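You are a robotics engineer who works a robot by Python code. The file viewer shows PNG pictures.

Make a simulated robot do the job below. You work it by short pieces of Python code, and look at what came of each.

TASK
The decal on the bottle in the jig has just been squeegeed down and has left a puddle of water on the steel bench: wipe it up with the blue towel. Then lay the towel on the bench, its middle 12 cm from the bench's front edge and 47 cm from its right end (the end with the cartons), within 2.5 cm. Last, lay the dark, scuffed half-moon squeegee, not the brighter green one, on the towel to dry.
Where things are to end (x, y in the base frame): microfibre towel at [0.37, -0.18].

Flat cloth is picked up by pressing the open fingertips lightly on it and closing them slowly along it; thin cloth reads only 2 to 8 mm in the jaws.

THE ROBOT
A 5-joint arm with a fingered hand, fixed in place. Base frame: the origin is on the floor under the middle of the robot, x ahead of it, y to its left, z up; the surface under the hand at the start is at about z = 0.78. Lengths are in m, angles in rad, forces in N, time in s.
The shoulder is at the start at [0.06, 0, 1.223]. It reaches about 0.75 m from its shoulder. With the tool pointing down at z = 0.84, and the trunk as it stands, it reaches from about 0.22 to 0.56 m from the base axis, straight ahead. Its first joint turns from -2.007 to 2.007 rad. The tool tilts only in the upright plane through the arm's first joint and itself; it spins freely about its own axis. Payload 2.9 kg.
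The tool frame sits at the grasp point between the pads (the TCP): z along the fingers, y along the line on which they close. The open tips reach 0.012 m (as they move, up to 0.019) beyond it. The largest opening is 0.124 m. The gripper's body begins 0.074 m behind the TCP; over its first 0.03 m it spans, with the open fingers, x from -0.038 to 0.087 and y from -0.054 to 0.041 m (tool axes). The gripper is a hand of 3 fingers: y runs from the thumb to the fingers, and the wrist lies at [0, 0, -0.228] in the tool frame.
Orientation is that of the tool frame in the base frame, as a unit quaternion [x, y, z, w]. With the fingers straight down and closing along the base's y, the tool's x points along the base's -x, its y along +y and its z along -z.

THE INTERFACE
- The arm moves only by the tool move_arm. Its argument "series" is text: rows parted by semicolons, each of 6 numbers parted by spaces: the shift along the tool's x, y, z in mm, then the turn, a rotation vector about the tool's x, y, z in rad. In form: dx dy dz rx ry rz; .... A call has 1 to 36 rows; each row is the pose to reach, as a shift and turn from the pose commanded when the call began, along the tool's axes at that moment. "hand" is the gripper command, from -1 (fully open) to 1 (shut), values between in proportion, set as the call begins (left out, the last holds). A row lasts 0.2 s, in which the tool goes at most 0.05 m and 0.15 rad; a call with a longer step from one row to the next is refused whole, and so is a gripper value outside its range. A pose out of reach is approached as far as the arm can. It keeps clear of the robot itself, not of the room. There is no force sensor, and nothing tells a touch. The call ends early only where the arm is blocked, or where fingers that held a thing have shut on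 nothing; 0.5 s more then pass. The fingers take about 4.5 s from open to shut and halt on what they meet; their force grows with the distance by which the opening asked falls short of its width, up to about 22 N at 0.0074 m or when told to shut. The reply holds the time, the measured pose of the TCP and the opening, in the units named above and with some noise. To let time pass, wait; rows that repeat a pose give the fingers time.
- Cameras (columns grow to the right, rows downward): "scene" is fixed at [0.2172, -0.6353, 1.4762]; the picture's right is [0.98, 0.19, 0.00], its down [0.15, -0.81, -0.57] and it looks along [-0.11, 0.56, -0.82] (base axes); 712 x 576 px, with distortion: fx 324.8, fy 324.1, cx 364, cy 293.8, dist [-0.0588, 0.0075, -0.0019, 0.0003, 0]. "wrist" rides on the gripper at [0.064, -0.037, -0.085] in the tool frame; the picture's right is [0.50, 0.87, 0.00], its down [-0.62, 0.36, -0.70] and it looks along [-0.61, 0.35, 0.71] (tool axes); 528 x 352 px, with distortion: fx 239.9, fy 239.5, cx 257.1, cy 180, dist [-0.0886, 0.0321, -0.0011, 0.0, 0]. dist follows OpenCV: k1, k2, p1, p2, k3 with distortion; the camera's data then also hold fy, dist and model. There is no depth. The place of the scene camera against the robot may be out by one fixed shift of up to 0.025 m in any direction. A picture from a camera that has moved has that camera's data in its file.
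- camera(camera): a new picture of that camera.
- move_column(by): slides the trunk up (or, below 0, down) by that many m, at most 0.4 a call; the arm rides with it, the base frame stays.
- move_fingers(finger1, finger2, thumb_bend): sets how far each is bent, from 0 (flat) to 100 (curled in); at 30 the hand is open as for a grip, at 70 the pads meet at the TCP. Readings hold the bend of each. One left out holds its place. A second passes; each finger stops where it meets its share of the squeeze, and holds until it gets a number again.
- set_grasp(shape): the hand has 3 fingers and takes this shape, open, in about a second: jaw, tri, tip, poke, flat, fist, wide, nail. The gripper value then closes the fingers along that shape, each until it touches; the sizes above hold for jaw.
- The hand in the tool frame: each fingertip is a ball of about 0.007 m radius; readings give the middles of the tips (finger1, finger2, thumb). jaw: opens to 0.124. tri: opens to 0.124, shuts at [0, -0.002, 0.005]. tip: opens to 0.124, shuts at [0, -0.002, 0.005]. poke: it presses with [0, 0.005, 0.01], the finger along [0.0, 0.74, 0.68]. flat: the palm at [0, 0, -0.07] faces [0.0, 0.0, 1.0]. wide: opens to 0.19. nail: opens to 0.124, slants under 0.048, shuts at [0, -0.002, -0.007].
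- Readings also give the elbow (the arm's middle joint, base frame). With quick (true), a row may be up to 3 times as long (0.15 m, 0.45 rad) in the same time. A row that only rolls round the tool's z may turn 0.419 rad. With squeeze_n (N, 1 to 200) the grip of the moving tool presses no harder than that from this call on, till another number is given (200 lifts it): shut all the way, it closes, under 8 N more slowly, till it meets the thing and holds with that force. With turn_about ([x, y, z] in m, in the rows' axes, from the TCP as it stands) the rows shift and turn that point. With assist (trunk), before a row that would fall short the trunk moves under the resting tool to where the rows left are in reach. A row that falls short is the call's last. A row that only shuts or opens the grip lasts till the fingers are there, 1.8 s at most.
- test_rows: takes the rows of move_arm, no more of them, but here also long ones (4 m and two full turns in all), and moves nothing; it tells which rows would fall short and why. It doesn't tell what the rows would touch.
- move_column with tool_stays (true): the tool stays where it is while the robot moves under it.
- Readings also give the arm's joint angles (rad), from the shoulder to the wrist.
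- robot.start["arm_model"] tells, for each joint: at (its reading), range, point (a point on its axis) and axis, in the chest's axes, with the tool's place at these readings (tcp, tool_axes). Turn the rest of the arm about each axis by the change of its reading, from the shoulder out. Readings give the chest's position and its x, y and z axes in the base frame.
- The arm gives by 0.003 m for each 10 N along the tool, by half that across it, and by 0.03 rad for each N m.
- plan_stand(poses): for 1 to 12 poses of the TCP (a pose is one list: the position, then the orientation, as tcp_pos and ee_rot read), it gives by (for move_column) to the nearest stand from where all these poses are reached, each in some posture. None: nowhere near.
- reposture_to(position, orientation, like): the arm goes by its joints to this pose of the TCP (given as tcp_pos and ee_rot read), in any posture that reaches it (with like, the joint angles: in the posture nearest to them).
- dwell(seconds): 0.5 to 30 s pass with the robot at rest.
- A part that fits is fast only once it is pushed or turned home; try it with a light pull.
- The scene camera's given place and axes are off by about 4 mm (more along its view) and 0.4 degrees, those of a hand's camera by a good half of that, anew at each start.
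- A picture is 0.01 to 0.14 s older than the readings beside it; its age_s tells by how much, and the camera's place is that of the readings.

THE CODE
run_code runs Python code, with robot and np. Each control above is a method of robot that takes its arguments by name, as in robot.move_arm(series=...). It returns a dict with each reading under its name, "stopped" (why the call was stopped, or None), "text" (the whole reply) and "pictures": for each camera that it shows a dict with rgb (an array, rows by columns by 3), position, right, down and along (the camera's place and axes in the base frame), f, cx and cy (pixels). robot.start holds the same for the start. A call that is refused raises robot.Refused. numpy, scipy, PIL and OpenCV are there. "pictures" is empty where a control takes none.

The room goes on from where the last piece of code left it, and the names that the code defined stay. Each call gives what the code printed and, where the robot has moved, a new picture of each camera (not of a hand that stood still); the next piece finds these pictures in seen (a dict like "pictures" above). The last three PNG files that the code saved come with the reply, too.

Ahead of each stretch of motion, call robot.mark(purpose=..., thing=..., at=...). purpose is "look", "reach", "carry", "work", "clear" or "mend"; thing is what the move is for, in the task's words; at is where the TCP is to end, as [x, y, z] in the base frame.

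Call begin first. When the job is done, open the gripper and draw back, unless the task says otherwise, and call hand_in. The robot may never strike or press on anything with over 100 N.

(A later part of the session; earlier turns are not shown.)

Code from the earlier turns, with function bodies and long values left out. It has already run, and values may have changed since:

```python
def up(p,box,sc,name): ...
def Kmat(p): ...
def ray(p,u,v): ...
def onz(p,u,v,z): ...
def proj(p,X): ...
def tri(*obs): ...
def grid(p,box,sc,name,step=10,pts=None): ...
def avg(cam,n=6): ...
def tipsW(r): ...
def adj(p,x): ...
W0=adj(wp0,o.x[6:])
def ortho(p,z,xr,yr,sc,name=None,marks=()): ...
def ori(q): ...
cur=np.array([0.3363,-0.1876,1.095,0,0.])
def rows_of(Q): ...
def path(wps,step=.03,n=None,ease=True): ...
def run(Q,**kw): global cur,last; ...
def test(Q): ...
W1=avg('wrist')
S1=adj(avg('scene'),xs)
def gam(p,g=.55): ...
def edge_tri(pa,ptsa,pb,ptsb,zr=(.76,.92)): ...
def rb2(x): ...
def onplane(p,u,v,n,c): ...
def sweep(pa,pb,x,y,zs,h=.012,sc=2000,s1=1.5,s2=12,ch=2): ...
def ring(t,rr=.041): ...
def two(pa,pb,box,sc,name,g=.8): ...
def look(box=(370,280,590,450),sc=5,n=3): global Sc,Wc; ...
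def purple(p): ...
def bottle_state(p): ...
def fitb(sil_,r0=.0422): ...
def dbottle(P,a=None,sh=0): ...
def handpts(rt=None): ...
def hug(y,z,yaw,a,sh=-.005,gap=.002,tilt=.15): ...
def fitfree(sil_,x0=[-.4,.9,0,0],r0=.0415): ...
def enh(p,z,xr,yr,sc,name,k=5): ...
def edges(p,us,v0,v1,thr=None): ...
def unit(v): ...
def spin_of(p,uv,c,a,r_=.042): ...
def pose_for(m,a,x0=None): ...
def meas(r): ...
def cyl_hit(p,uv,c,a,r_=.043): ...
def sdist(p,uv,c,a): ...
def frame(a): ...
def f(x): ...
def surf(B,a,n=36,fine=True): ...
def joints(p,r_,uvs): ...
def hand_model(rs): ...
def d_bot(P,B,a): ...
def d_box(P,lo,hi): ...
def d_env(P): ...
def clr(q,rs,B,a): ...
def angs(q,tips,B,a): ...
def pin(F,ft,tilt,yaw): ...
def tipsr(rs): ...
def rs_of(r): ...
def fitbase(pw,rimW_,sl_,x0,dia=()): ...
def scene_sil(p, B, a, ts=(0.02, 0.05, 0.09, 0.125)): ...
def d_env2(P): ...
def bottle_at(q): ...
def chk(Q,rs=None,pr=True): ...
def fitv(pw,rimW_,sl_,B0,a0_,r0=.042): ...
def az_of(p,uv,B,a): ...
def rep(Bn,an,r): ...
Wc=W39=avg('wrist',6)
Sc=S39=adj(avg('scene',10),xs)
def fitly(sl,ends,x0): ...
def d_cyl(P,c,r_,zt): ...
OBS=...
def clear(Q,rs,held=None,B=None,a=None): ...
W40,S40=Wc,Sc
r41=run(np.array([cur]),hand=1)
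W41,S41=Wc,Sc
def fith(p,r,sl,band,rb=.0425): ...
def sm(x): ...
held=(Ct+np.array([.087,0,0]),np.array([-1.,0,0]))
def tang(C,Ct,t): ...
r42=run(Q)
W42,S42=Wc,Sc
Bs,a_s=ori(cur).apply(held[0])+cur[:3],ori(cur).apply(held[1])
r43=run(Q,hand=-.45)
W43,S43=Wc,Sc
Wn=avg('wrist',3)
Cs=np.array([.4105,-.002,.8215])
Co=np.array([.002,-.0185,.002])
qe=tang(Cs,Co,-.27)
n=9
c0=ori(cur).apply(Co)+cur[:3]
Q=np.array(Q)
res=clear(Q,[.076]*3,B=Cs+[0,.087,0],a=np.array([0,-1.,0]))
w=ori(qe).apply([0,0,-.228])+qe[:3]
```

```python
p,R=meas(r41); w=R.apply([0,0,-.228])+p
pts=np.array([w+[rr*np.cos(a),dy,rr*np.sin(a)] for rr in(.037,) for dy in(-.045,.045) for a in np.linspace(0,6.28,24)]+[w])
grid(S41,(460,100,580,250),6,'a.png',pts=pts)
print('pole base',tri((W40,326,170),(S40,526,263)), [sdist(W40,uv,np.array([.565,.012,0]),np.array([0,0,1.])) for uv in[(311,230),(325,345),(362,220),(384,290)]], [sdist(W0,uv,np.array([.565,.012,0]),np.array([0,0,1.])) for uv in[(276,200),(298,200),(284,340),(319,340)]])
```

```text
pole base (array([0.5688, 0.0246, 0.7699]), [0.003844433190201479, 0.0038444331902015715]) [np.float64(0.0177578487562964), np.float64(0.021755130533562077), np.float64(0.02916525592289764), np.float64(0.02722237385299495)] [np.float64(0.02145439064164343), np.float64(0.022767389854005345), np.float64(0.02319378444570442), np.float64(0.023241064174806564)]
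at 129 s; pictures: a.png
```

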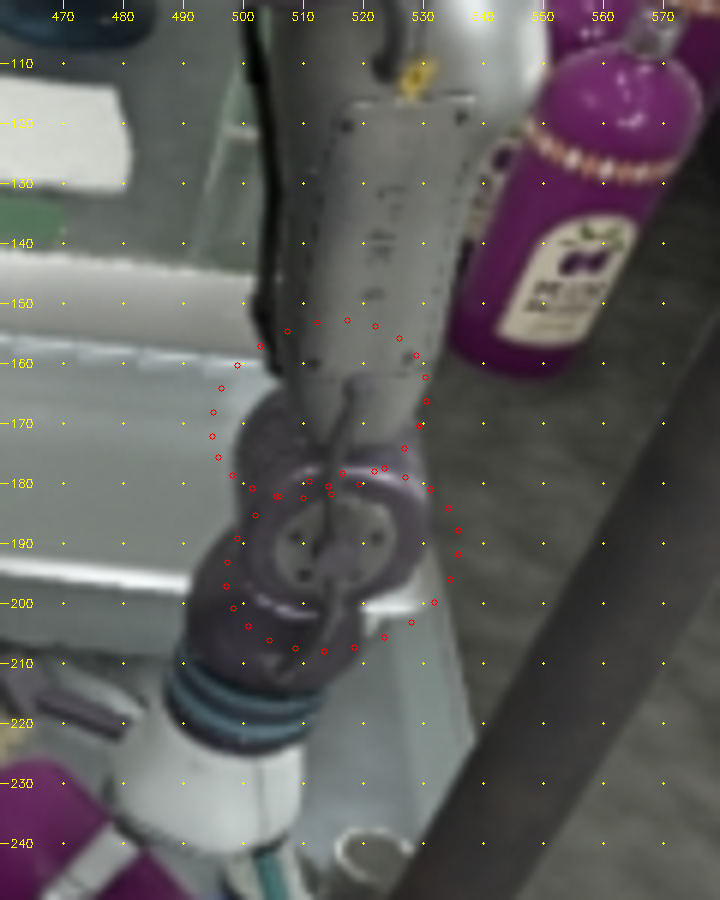

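```python
Cs=np.array([.409,-.003,.8215]); Co=np.array([.001,-.0185,.002])
qe=tang(Cs,Co,-.27); n=9; Q=[]
c0=ori(cur).apply(Co)+cur[:3]
for s in np.arange(1,n+1)/n:
    u=.6*s+.4*sm(s); Q.append(pin(c0+(Cs-c0)*sm(s/.5),Co,.63+(-.27-.63)*u,cur[4]+(qe[4]-cur[4])*u))
Q=np.array(Q)
robot.mark(purpose='mend',thing='bottle',at=list(qe[:3]))
r44=run(Q)
look(box=(400,150,600,320),sc=5,n=3); W44,S44=Wc,Sc
```

```text
stopped None t 131.3 cmd [ 0.4273 -0.0042  0.8185 -0.27   -1.5837] tcp [0.4268, -0.0044, 0.8181] err [-0.0005 -0.0002 -0.0004] rot err [-0.0011 -0.0018 -0.0055] open 0.1378 bend [23.0, 23.0, 13.0] 
 tips [[0.0661, 0.0376, 0.0013], [-0.0658, 0.0381, 0.0016], [-0.0003, -0.0762, 0.0009]] j [0.014, 1.449, 0.0, 1.227, 0.0, 0.735, 0.002]
at 131 s; pictures: scene, wrist, a.png, b.png
```

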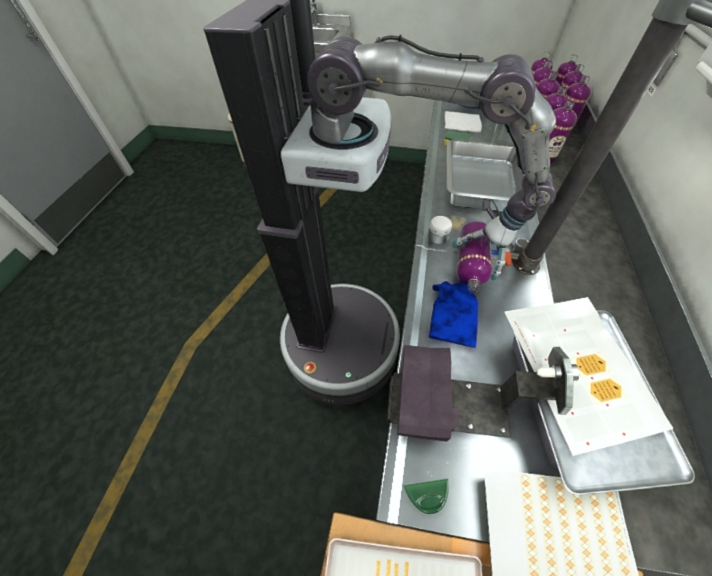

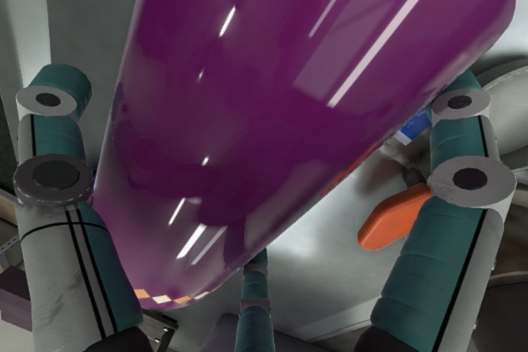

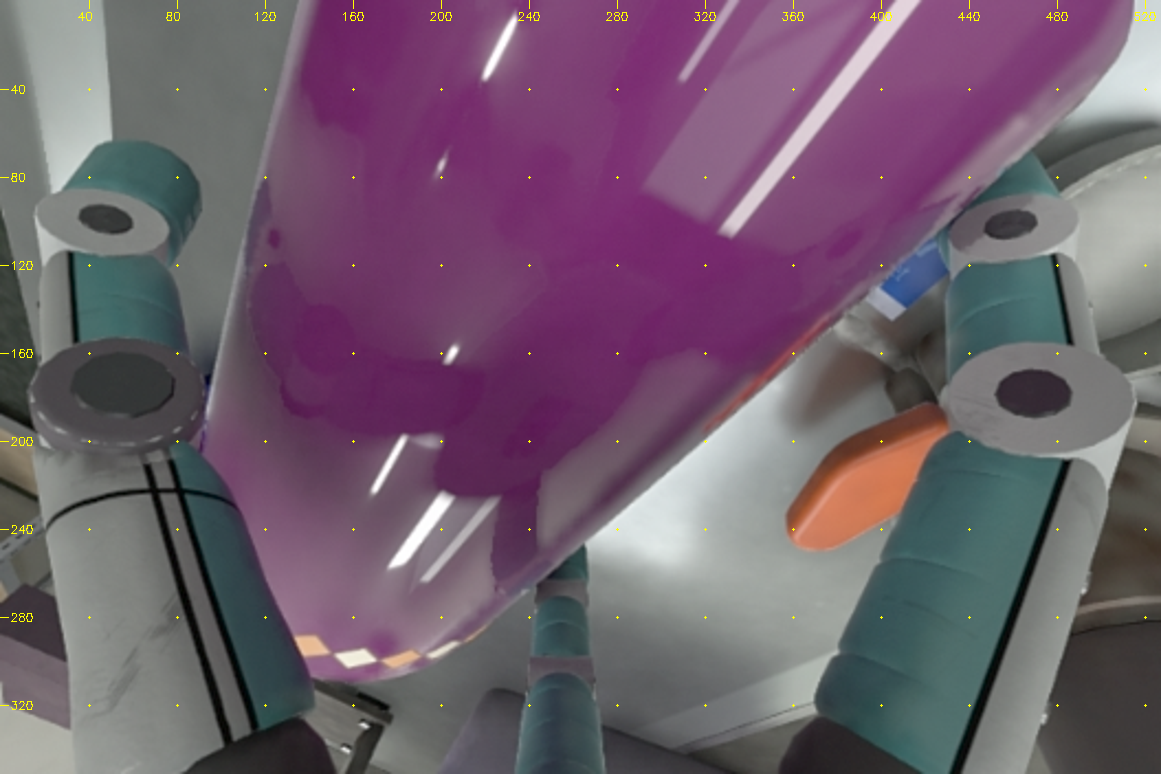

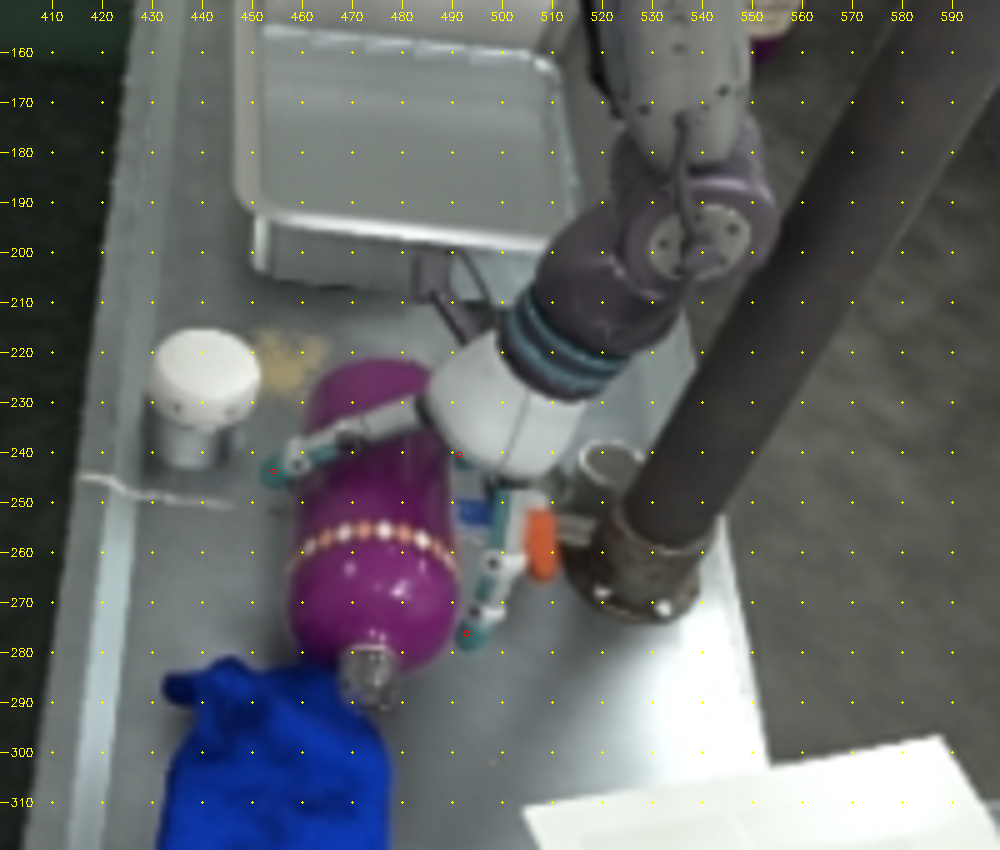

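```python
B3,a3,bt3,at3=fith(W44,r44,[(W44,135,3),(W44,117,80),(W44,95,180),(W44,490,44),(W44,440,88),(W44,380,142),(W44,300,217),(W44,235,271)],[(140,293),(161,298),(182,299)])
q=cur.copy(); q[:3]+=ori(cur).apply([0,0,-.002])
robot.mark(purpose='mend',thing='bottle',at=list(q[:3]))
r45=run(path([q],n=2),hand=1)
look(box=(400,150,600,320),sc=5,n=3); W45,S45=Wc,Sc
```

```text
B [0.4113 0.0826 0.8226] a [-0.0296 -0.9989  0.0351] Bt [ 0.0867 -0.0177  0.0001] at [-0.9994 -0.0199 -0.0299] Ct [-0.0003 -0.0195 -0.0025] [-0.5 -0.2  0.7 -0.1 -0.2 -0.3  0.6 -0.   0.2 -0.3  0.1 -0.7 -1. ]
stopped None t 135.6 cmd [ 0.4279 -0.0042  0.8204 -0.27   -1.5837] tcp [0.4275, -0.0033, 0.8195] err [-0.0004  0.0009 -0.0009] rot err [-0.0037 -0.0076 -0.0037] open 0.0979 bend [43.0, 43.0, 35.0] 
 tips [[0.0428, 0.0255, 0.0056], [-0.0416, 0.0244, 0.0072], [0.0004, -0.067, 0.0038]] j [0.014, 1.438, 0.0, 1.246, 0.0, 0.721, 0.003]
at 136 s; pictures: scene, wrist, a.png, b.png
```

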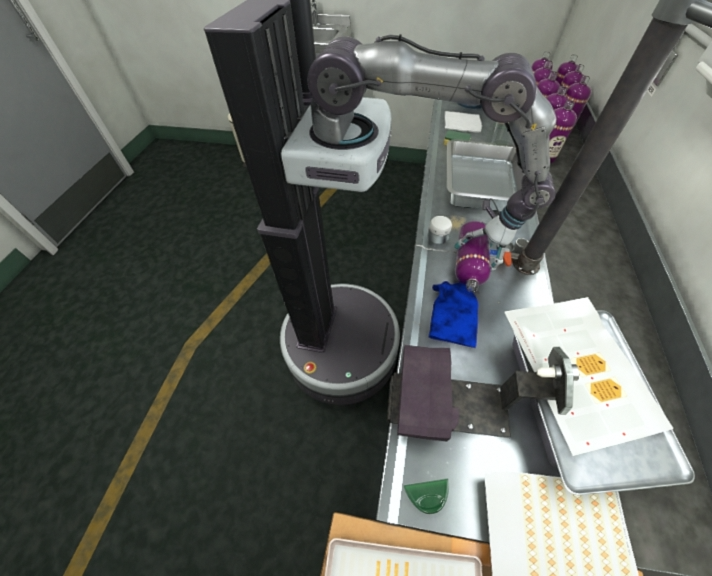

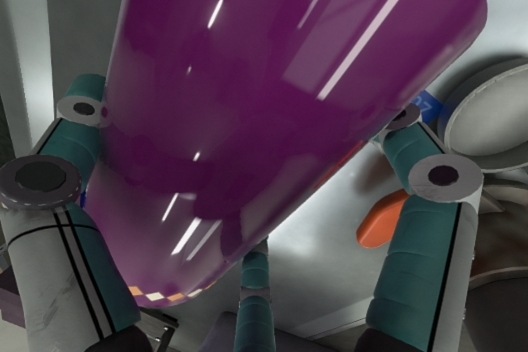

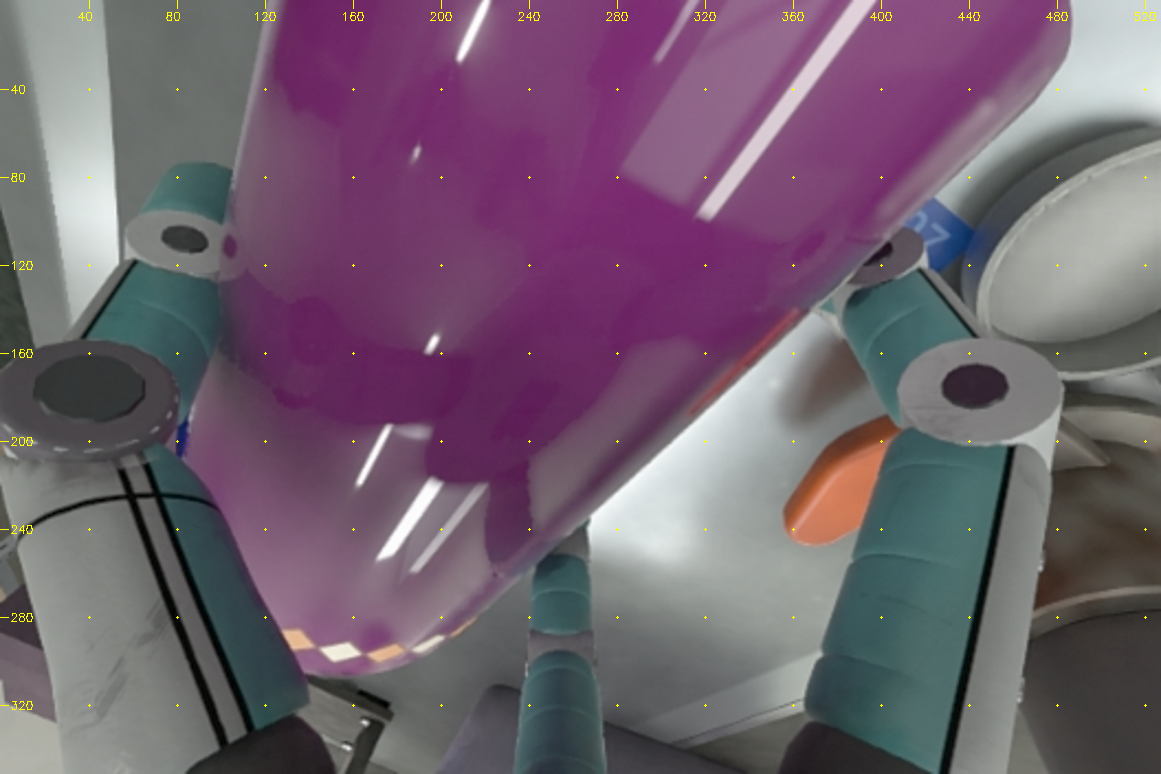

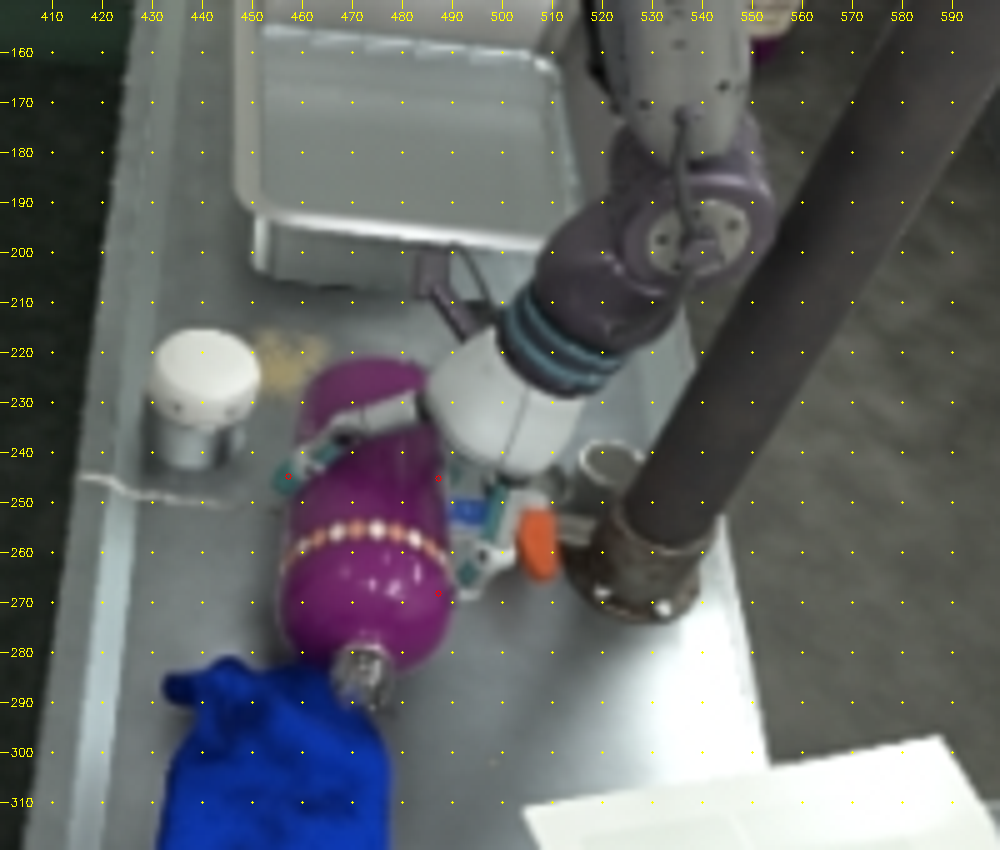

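```python
def stroke(Cs,Ct,t1,lift,n):
    qe=tang(Cs,Ct,t1); c0=ori(cur).apply(Ct)+cur[:3]; Q=[]
    for s in np.arange(1,n+1)/n:
        u=.6*s+.4*sm(s) if lift==0 else .5*min(1,s/.92)+.5*sm(s/.92)
        Q.append(pin(c0+(Cs-c0)*sm(s/.6)+[0,0,lift*min(sm(s/.15),sm((1-s)/.25))],Ct,cur[3]+(t1-cur[3])*u,cur[4]+(qe[4]-cur[4])*u))
    Q=np.array(Q); print(c0,qe,np.abs(np.diff(Q,axis=0)).max(0)); return Q
Ct=np.array([.002,-.023,.003]); held=(Ct+np.array([.087,0,0]),np.array([-1.,0,0]))
Q=stroke(np.array([.399,-.001,.8215]),Ct,.70,.005,11)
res=clear(Q[1:-1],rs_of(r45),held=held); assert min(res.values())>0
robot.mark(purpose='mend',thing='bottle',at=list(Q[-1,:3]))
r46=run(Q)
look(box=(400,190,560,320),sc=6,n=3); W46,S46=Wc,Sc
```

```text
[ 0.4049 -0.0019  0.8237] [ 0.4146 -0.0032  0.8386  0.7    -1.5811] [0.0019 0.0002 0.0033 0.119  0.0003]
{('th', 'bench'): np.float64(6.8), ('BOT', 'jar'): np.float64(9.3), ('BOT', 'bench'): np.float64(1.5), ('BOT', 'towel'): np.float64(0.5), ('BOT', 'sq'): np.float64(10.4)}
stopped None t 139.0 cmd [ 0.4146 -0.0032  0.8386  0.7    -1.5811] tcp [0.4128, -0.002, 0.8387] err [-0.0018  0.0012  0.0001] rot err [-0.0011 -0.0003  0.0009] open 0.0962 bend [43.0, 44.0, 35.0] 
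 tips [[0.0419, 0.0242, 0.0057], [-0.0415, 0.0229, 0.0069], [-0.0005, -0.068, 0.0035]] j [0.01, 1.456, 0.0, 2.238, 0.0, -1.255, 0.0]
at 139 s; pictures: scene, wrist, a.png, b.png
```

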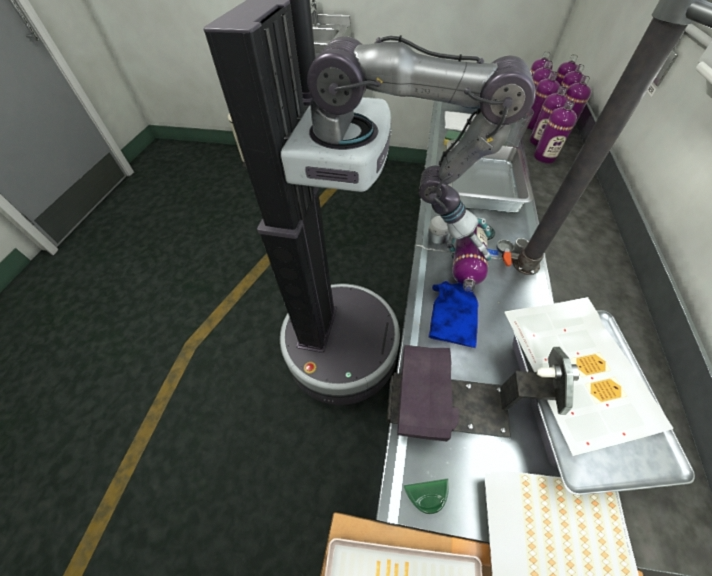

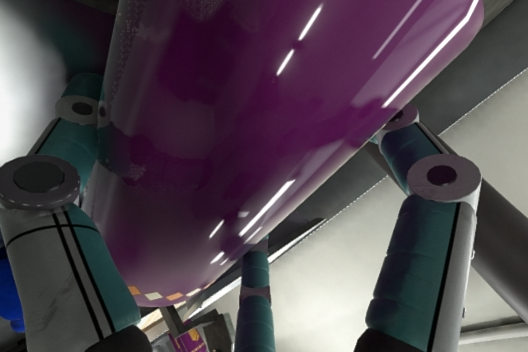

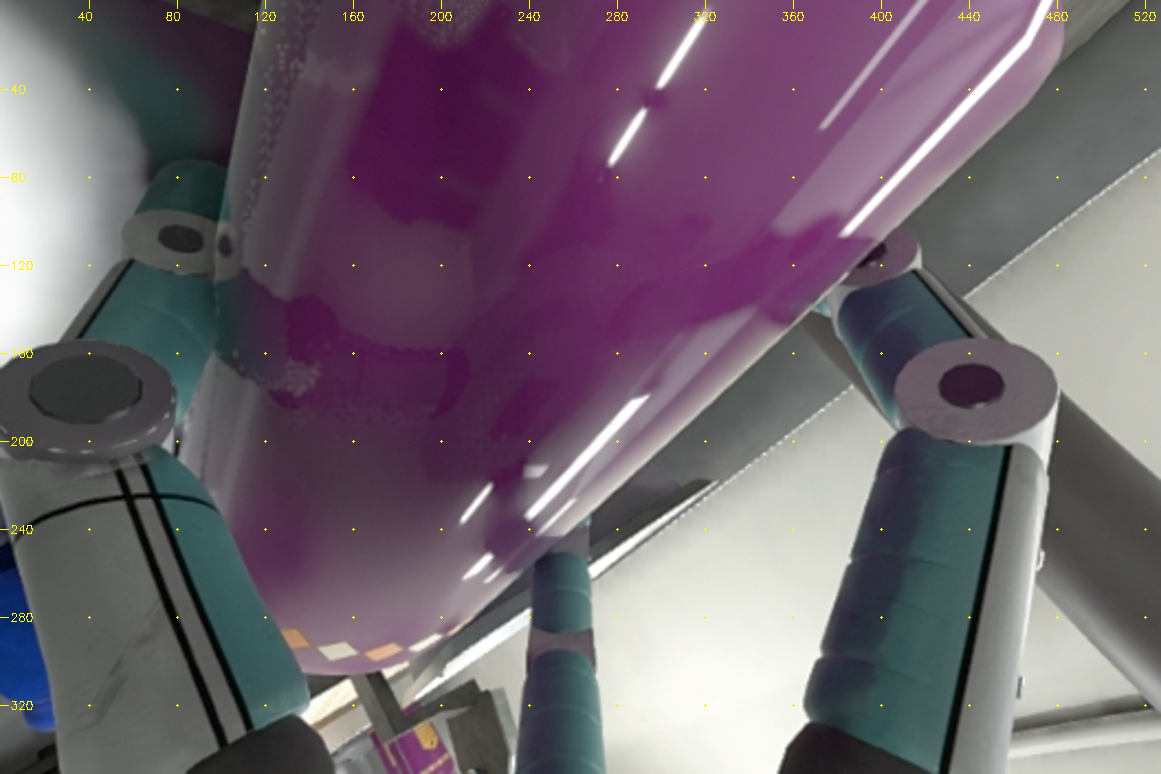

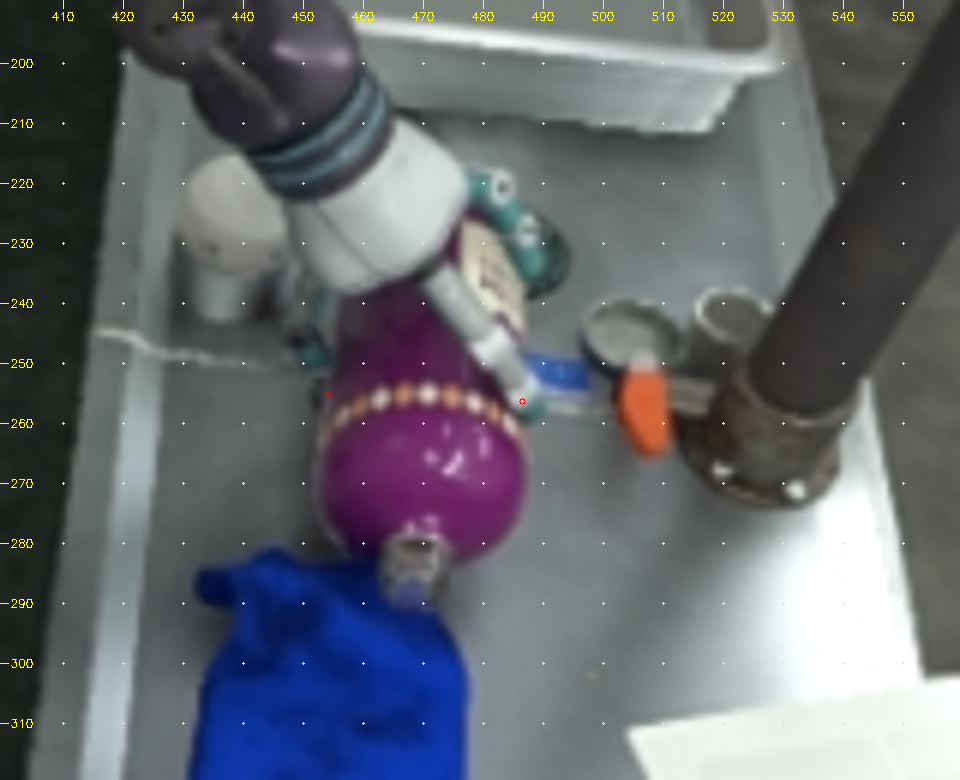

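```python
robot.mark(purpose='mend',thing='bottle',at=list(cur[:3]))
r47=last=robot.move_fingers(finger1=27,finger2=27,thumb_bend=25)
print(r47['bend'],r47['fingertips'],r47['tcp_pos'],r47['stopped'],r47['clock'])
look(box=(400,190,560,320),sc=6,n=3); W47,S47=Wc,Sc
two(S46,S47,(430,210,540,305),5,'b.png')
```

```text
[30.0, 29.0, 25.0] [[0.0604, 0.0351, 0.0033], [-0.0599, 0.0347, 0.0044], [0.0002, -0.0776, 0.0006]] [0.4126, -0.0019, 0.8384] None 140.3
at 140 s; pictures: scene, wrist, a.png, b.png
```

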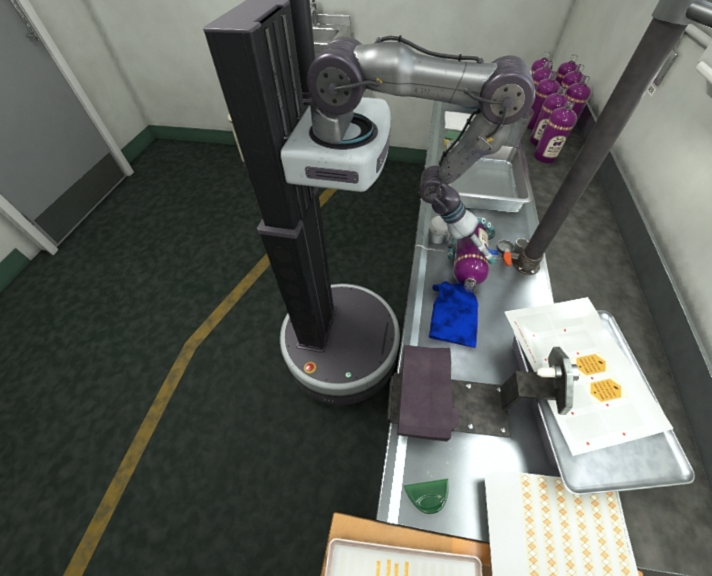

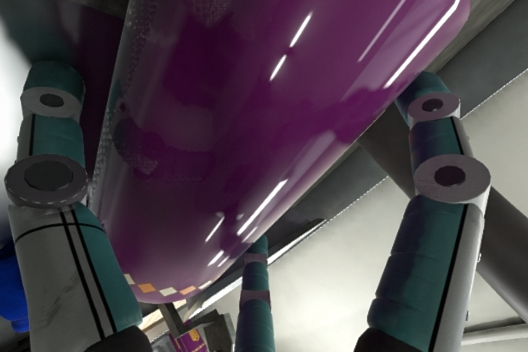

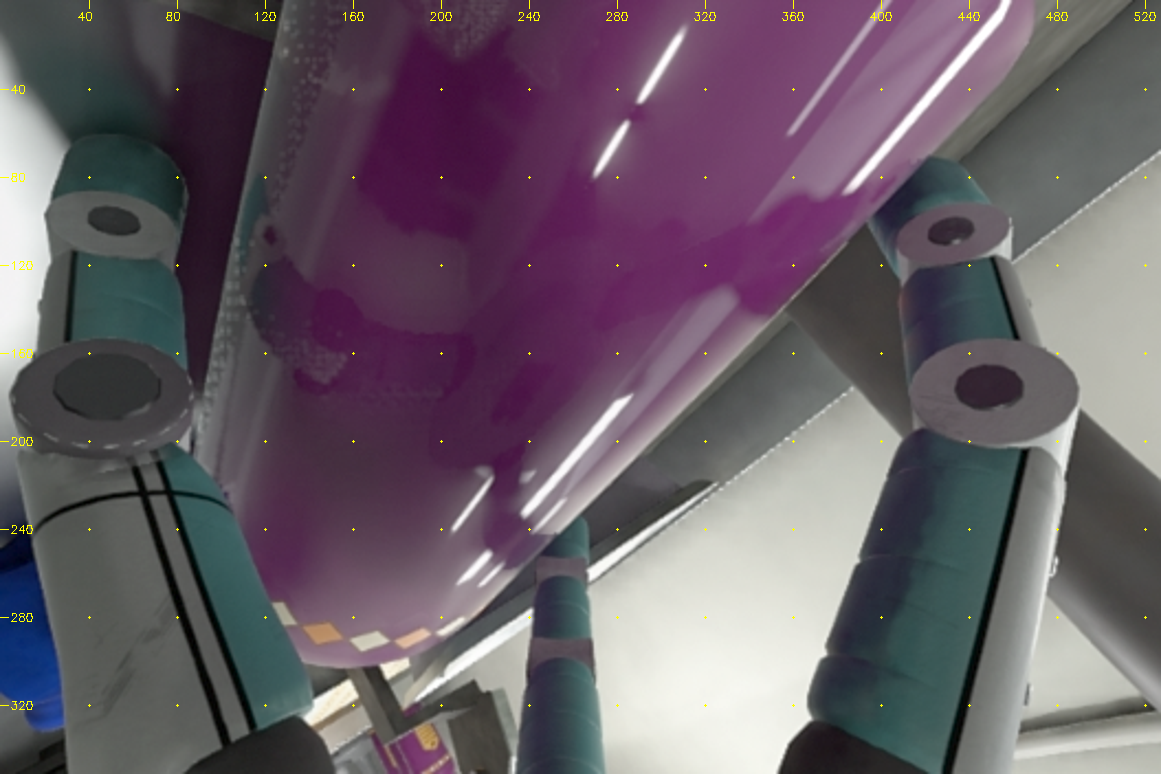

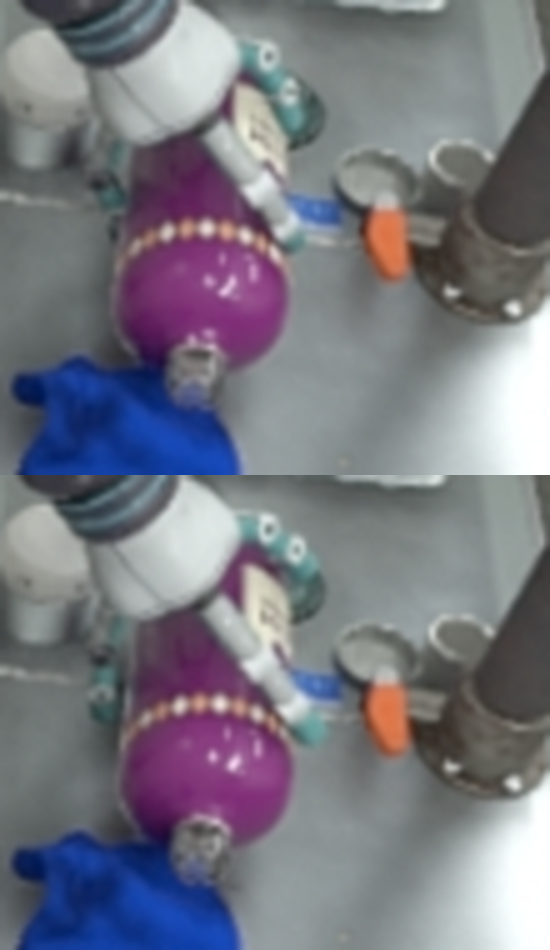

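```python
B3,a3,bt3,at3=fith(W47,r47,[(W47,128,3),(W47,112,80),(W47,88,190),(W47,462,28),(W47,430,60),(W47,360,134),(W47,300,193),(W47,235,262)],[(146,288),(167,291),(187,289)])
Q=stroke(np.array([.4005,-.001,.8215]),np.array([.0,-.0205,.0]),-.31,0,10)
res=clear(Q,[.073,.073,.077],B=np.array([.401,.085,.8215]),a=np.array([0,-1.,0]))
w=ori(Q[-1]).apply([0,0,-.228])+Q[-1,:3]; print(w); assert w[0]<.491
robot.mark(purpose='mend',thing='bottle',at=list(Q[-1,:3]))
r48=run(Q)
look(box=(400,150,600,320),sc=5,n=3); W48,S48=Wc,Sc
```

```text
B [0.4036 0.0855 0.8199] a [-0.0584 -0.9978  0.032 ] Bt [ 0.0873 -0.0196  0.0076] at [-0.9984 -0.0149 -0.0543] Ct [ 0.0004 -0.0209  0.0029] [-0.5 -0.5  1.  -0.2 -0.3  0.1 -0.4  1.   0.4  0.1 -0.4 -0.5 -1.8]
[ 0.399  -0.003   0.8254] [ 0.42   -0.0011  0.8152 -0.31   -1.5752] [0.0014 0.0005 0.0031 0.1204 0.0007]
{('body', 'pole'): np.float64(-0.7), ('f1', 'bench'): np.float64(15.0), ('f1', 'bottle'): np.float64(6.6), ('f2', 'bench'): np.float64(15.0), ('f2', 'bottle'): np.float64(5.8), ('th', 'bench'): np.float64(5.1), ('th', 'bottle'): np.float64(5.9)}
[ 0.4896 -0.0014  1.0324]
stopped None t 142.8 cmd [ 0.42   -0.0011  0.8152 -0.31   -1.5752] tcp [0.4193, -0.0008, 0.8169] err [-0.0007  0.0003  0.0017] rot err [-0.0011  0.0024 -0.0026] open 0.111 bend [27.0, 27.0, 25.0] 
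 tips [[0.0616, 0.0361, 0.0045], [-0.0623, 0.036, 0.0041], [0.0006, -0.0742, 0.0029]] j [0.003, 1.471, 0.0, 1.196, 0.0, 0.787, 0.003]
at 143 s; pictures: scene, wrist, a.png, b.png
```

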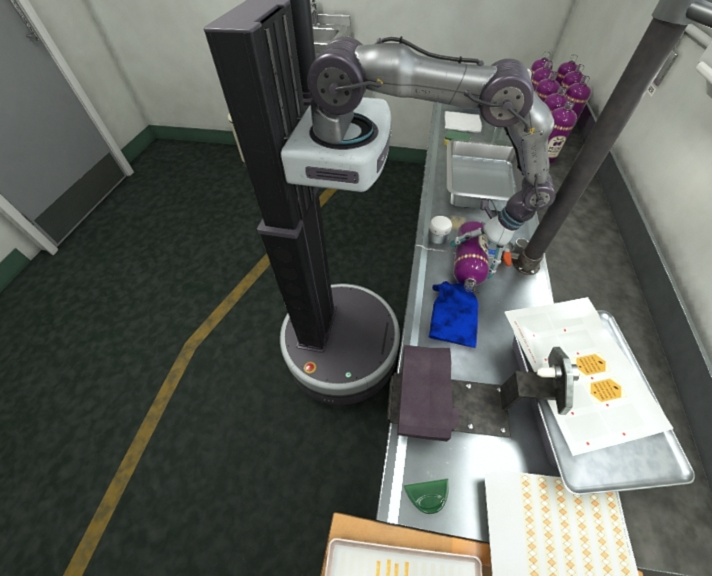

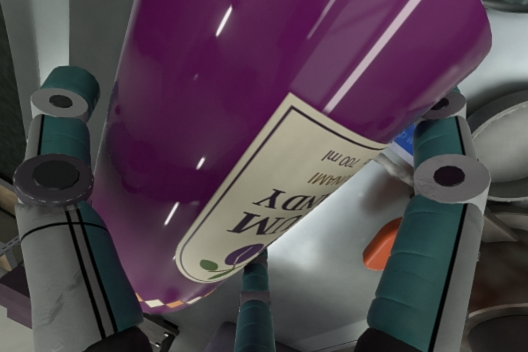

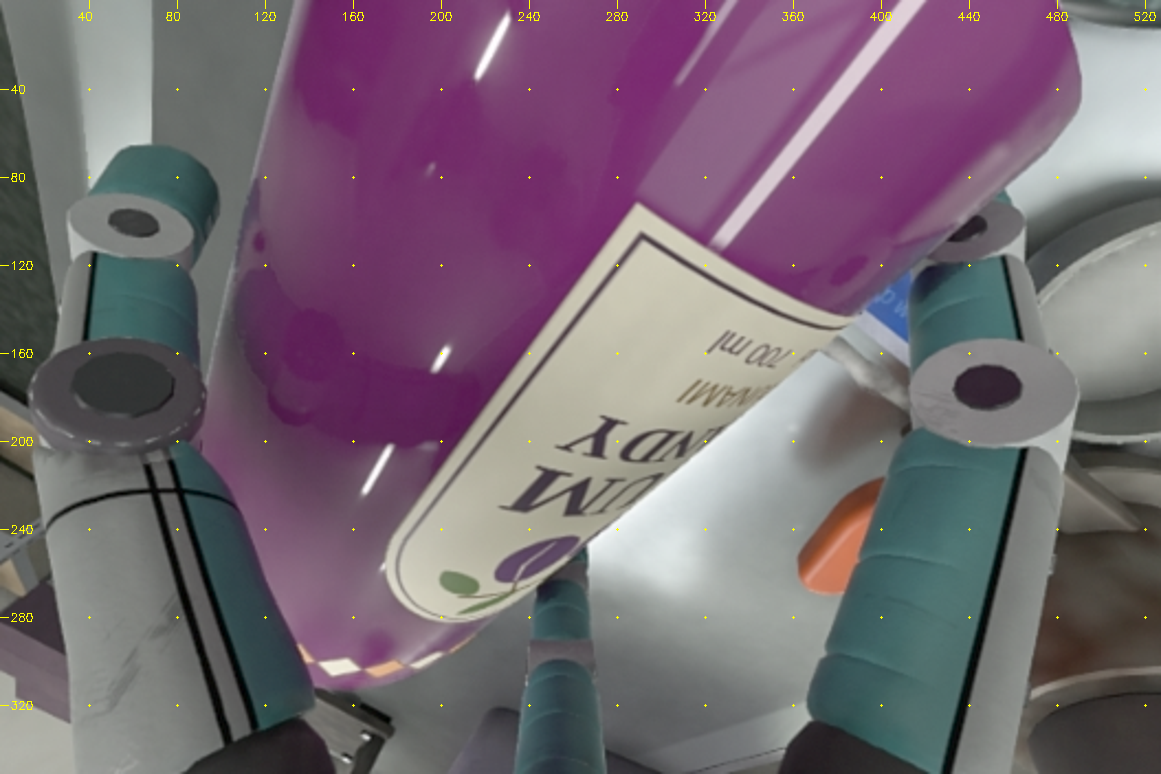

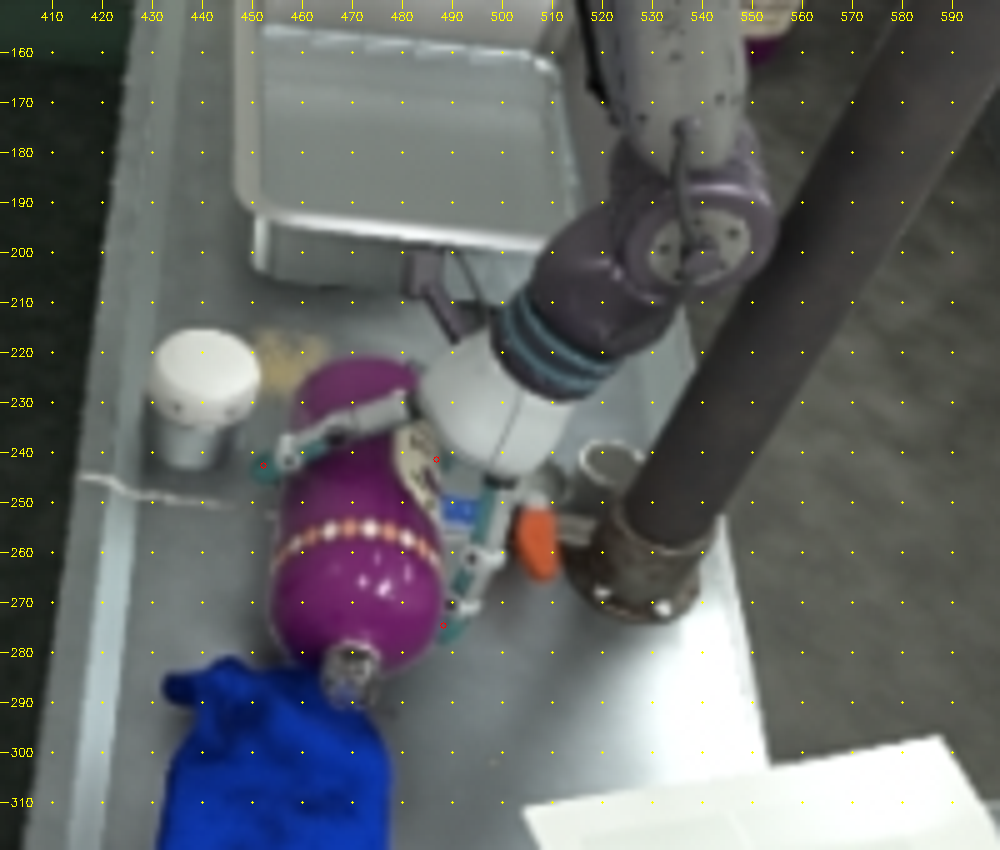

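```python
B3,a3,bt3,at3=fith(W48,r48,[(W48,132,3),(W48,114,80),(W48,93,170),(W48,477,64),(W48,440,97),(W48,380,152),(W48,300,224),(W48,235,274)],[(137,296),(155,303),(175,303)])
for uv in [(289,91),(245,152),(205,205)]: print(spin_of(W48,uv,B3,a3,.0425),(cyl_hit(W48,uv,B3,a3,.0425)-B3)@a3)
grid(S1,(370,300,600,460),5,'a.png')
grid(gam(W1,.8),(0,0,528,352),2,'b.png',step=40)
grid(S48,(370,300,600,460),5,'c.png')
```

```text
B [0.4044 0.0879 0.8236] a [-0.0215 -0.9991  0.0376] Bt [ 0.0886 -0.0169 -0.0017] at [-0.9992 -0.025  -0.0302] Ct [ 0.0016 -0.0191 -0.0044] [-0.6 -0.3  0.9 -0.4 -0.3  0.1  0.9 -0.3 -0.3  0.7 -0.4 -0.8 -1. ]
10.847992569467607 0.03850752485833939
10.772431170194269 0.053298592905700624
10.070604509033686 0.07253832946041441
at 143 s; pictures: a.png, b.png, c.png
```

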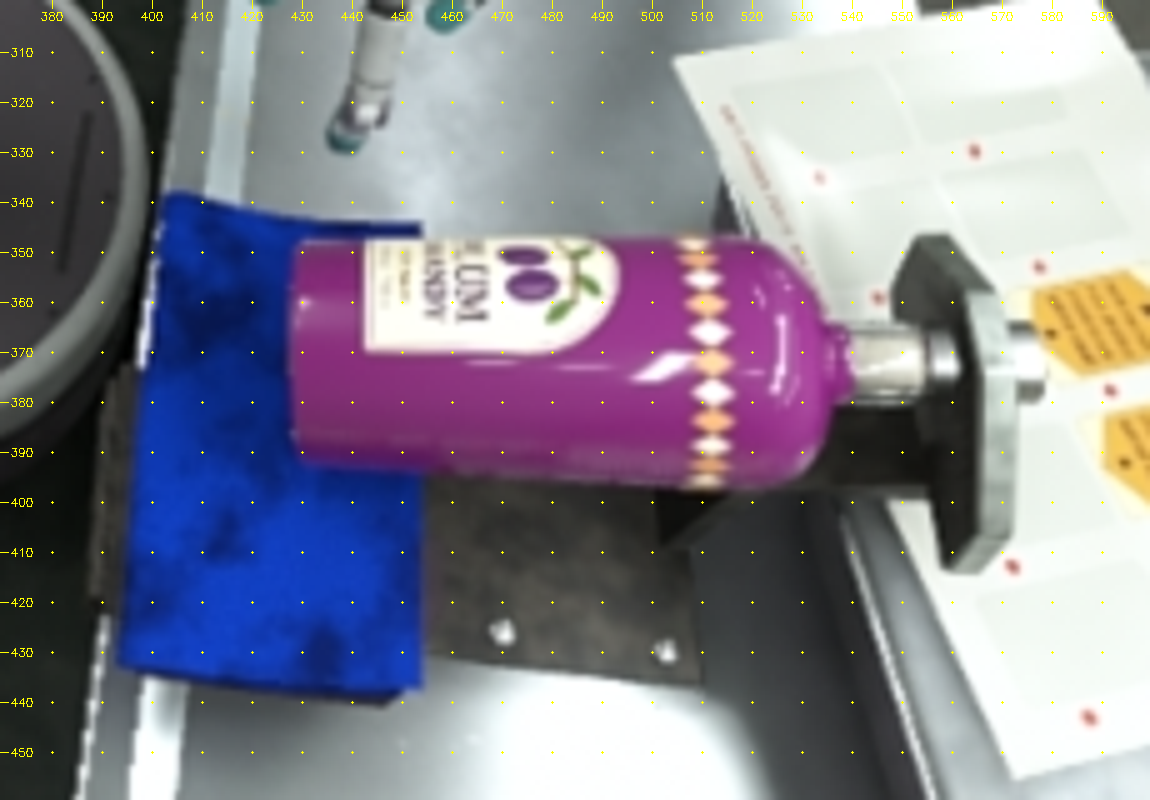

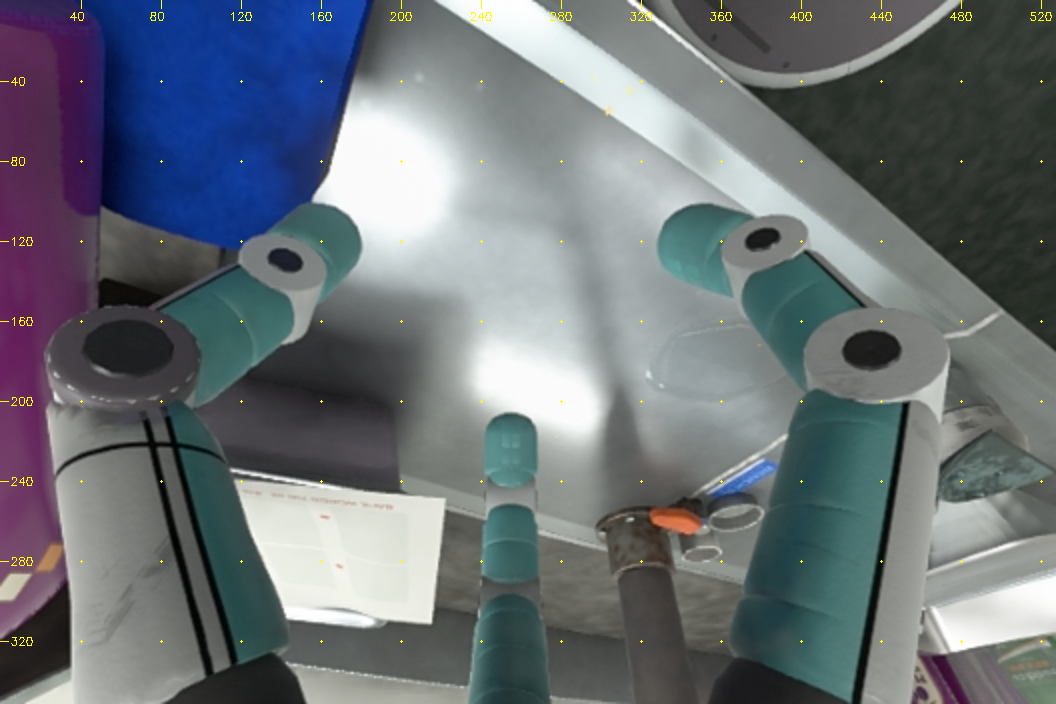

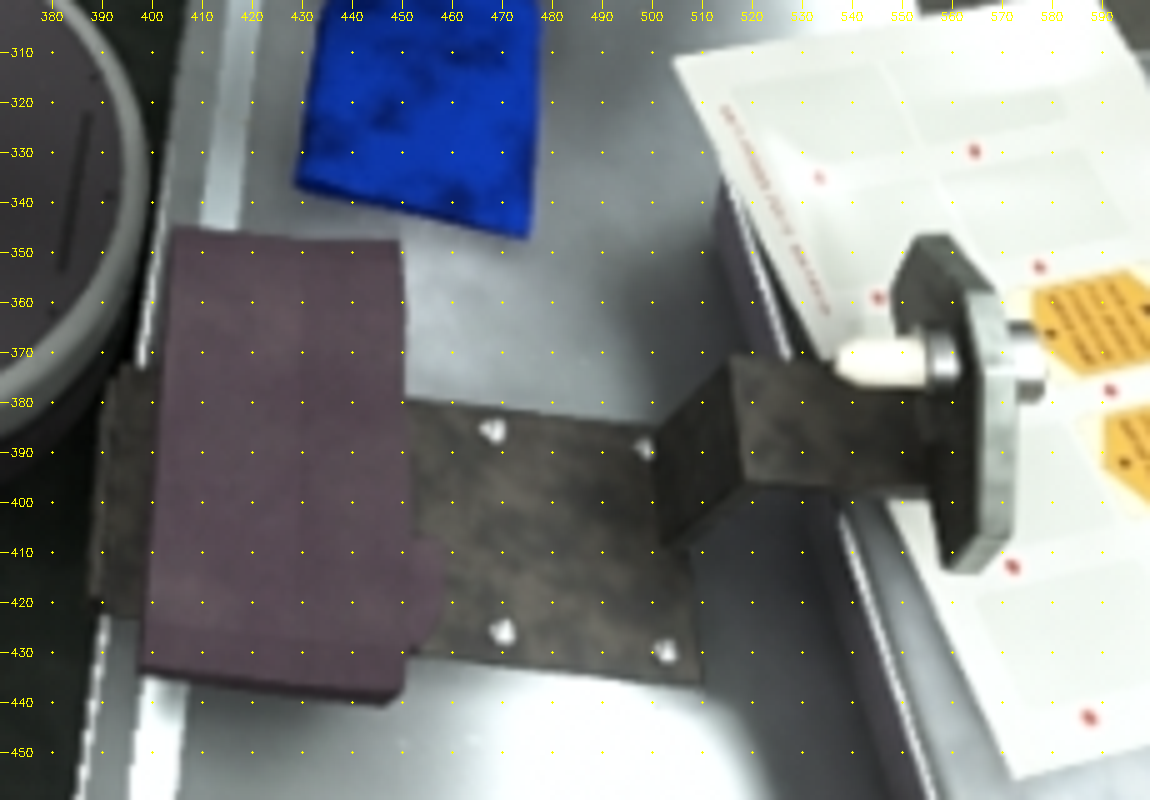

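```python
q=cur.copy(); q[:3]+=ori(cur).apply([0,.002,-.002])
robot.mark(purpose='mend',thing='bottle',at=list(q[:3]))
r49=run(path([q],n=2),hand=1)
print(r49['shape'])
look(box=(400,150,600,320),sc=5,n=3); W49,S49=Wc,Sc
```

```text
stopped None t 143.6 cmd [ 0.4225 -0.0011  0.8165 -0.31   -1.5752] tcp [0.4212, -0.0003, 0.8176] err [-0.0013  0.0008  0.0011] rot err [-0.0025  0.0038 -0.0024] open 0.1137 bend [36.0, 36.0, 31.0] 
 tips [[0.0521, 0.0308, 0.0047], [-0.052, 0.0304, 0.005], [0.0003, -0.0683, 0.0051]] j [0.003, 1.471, 0.0, 1.185, 0.0, 0.798, 0.003]
wide
at 144 s; pictures: scene, wrist, a.png, b.png
```

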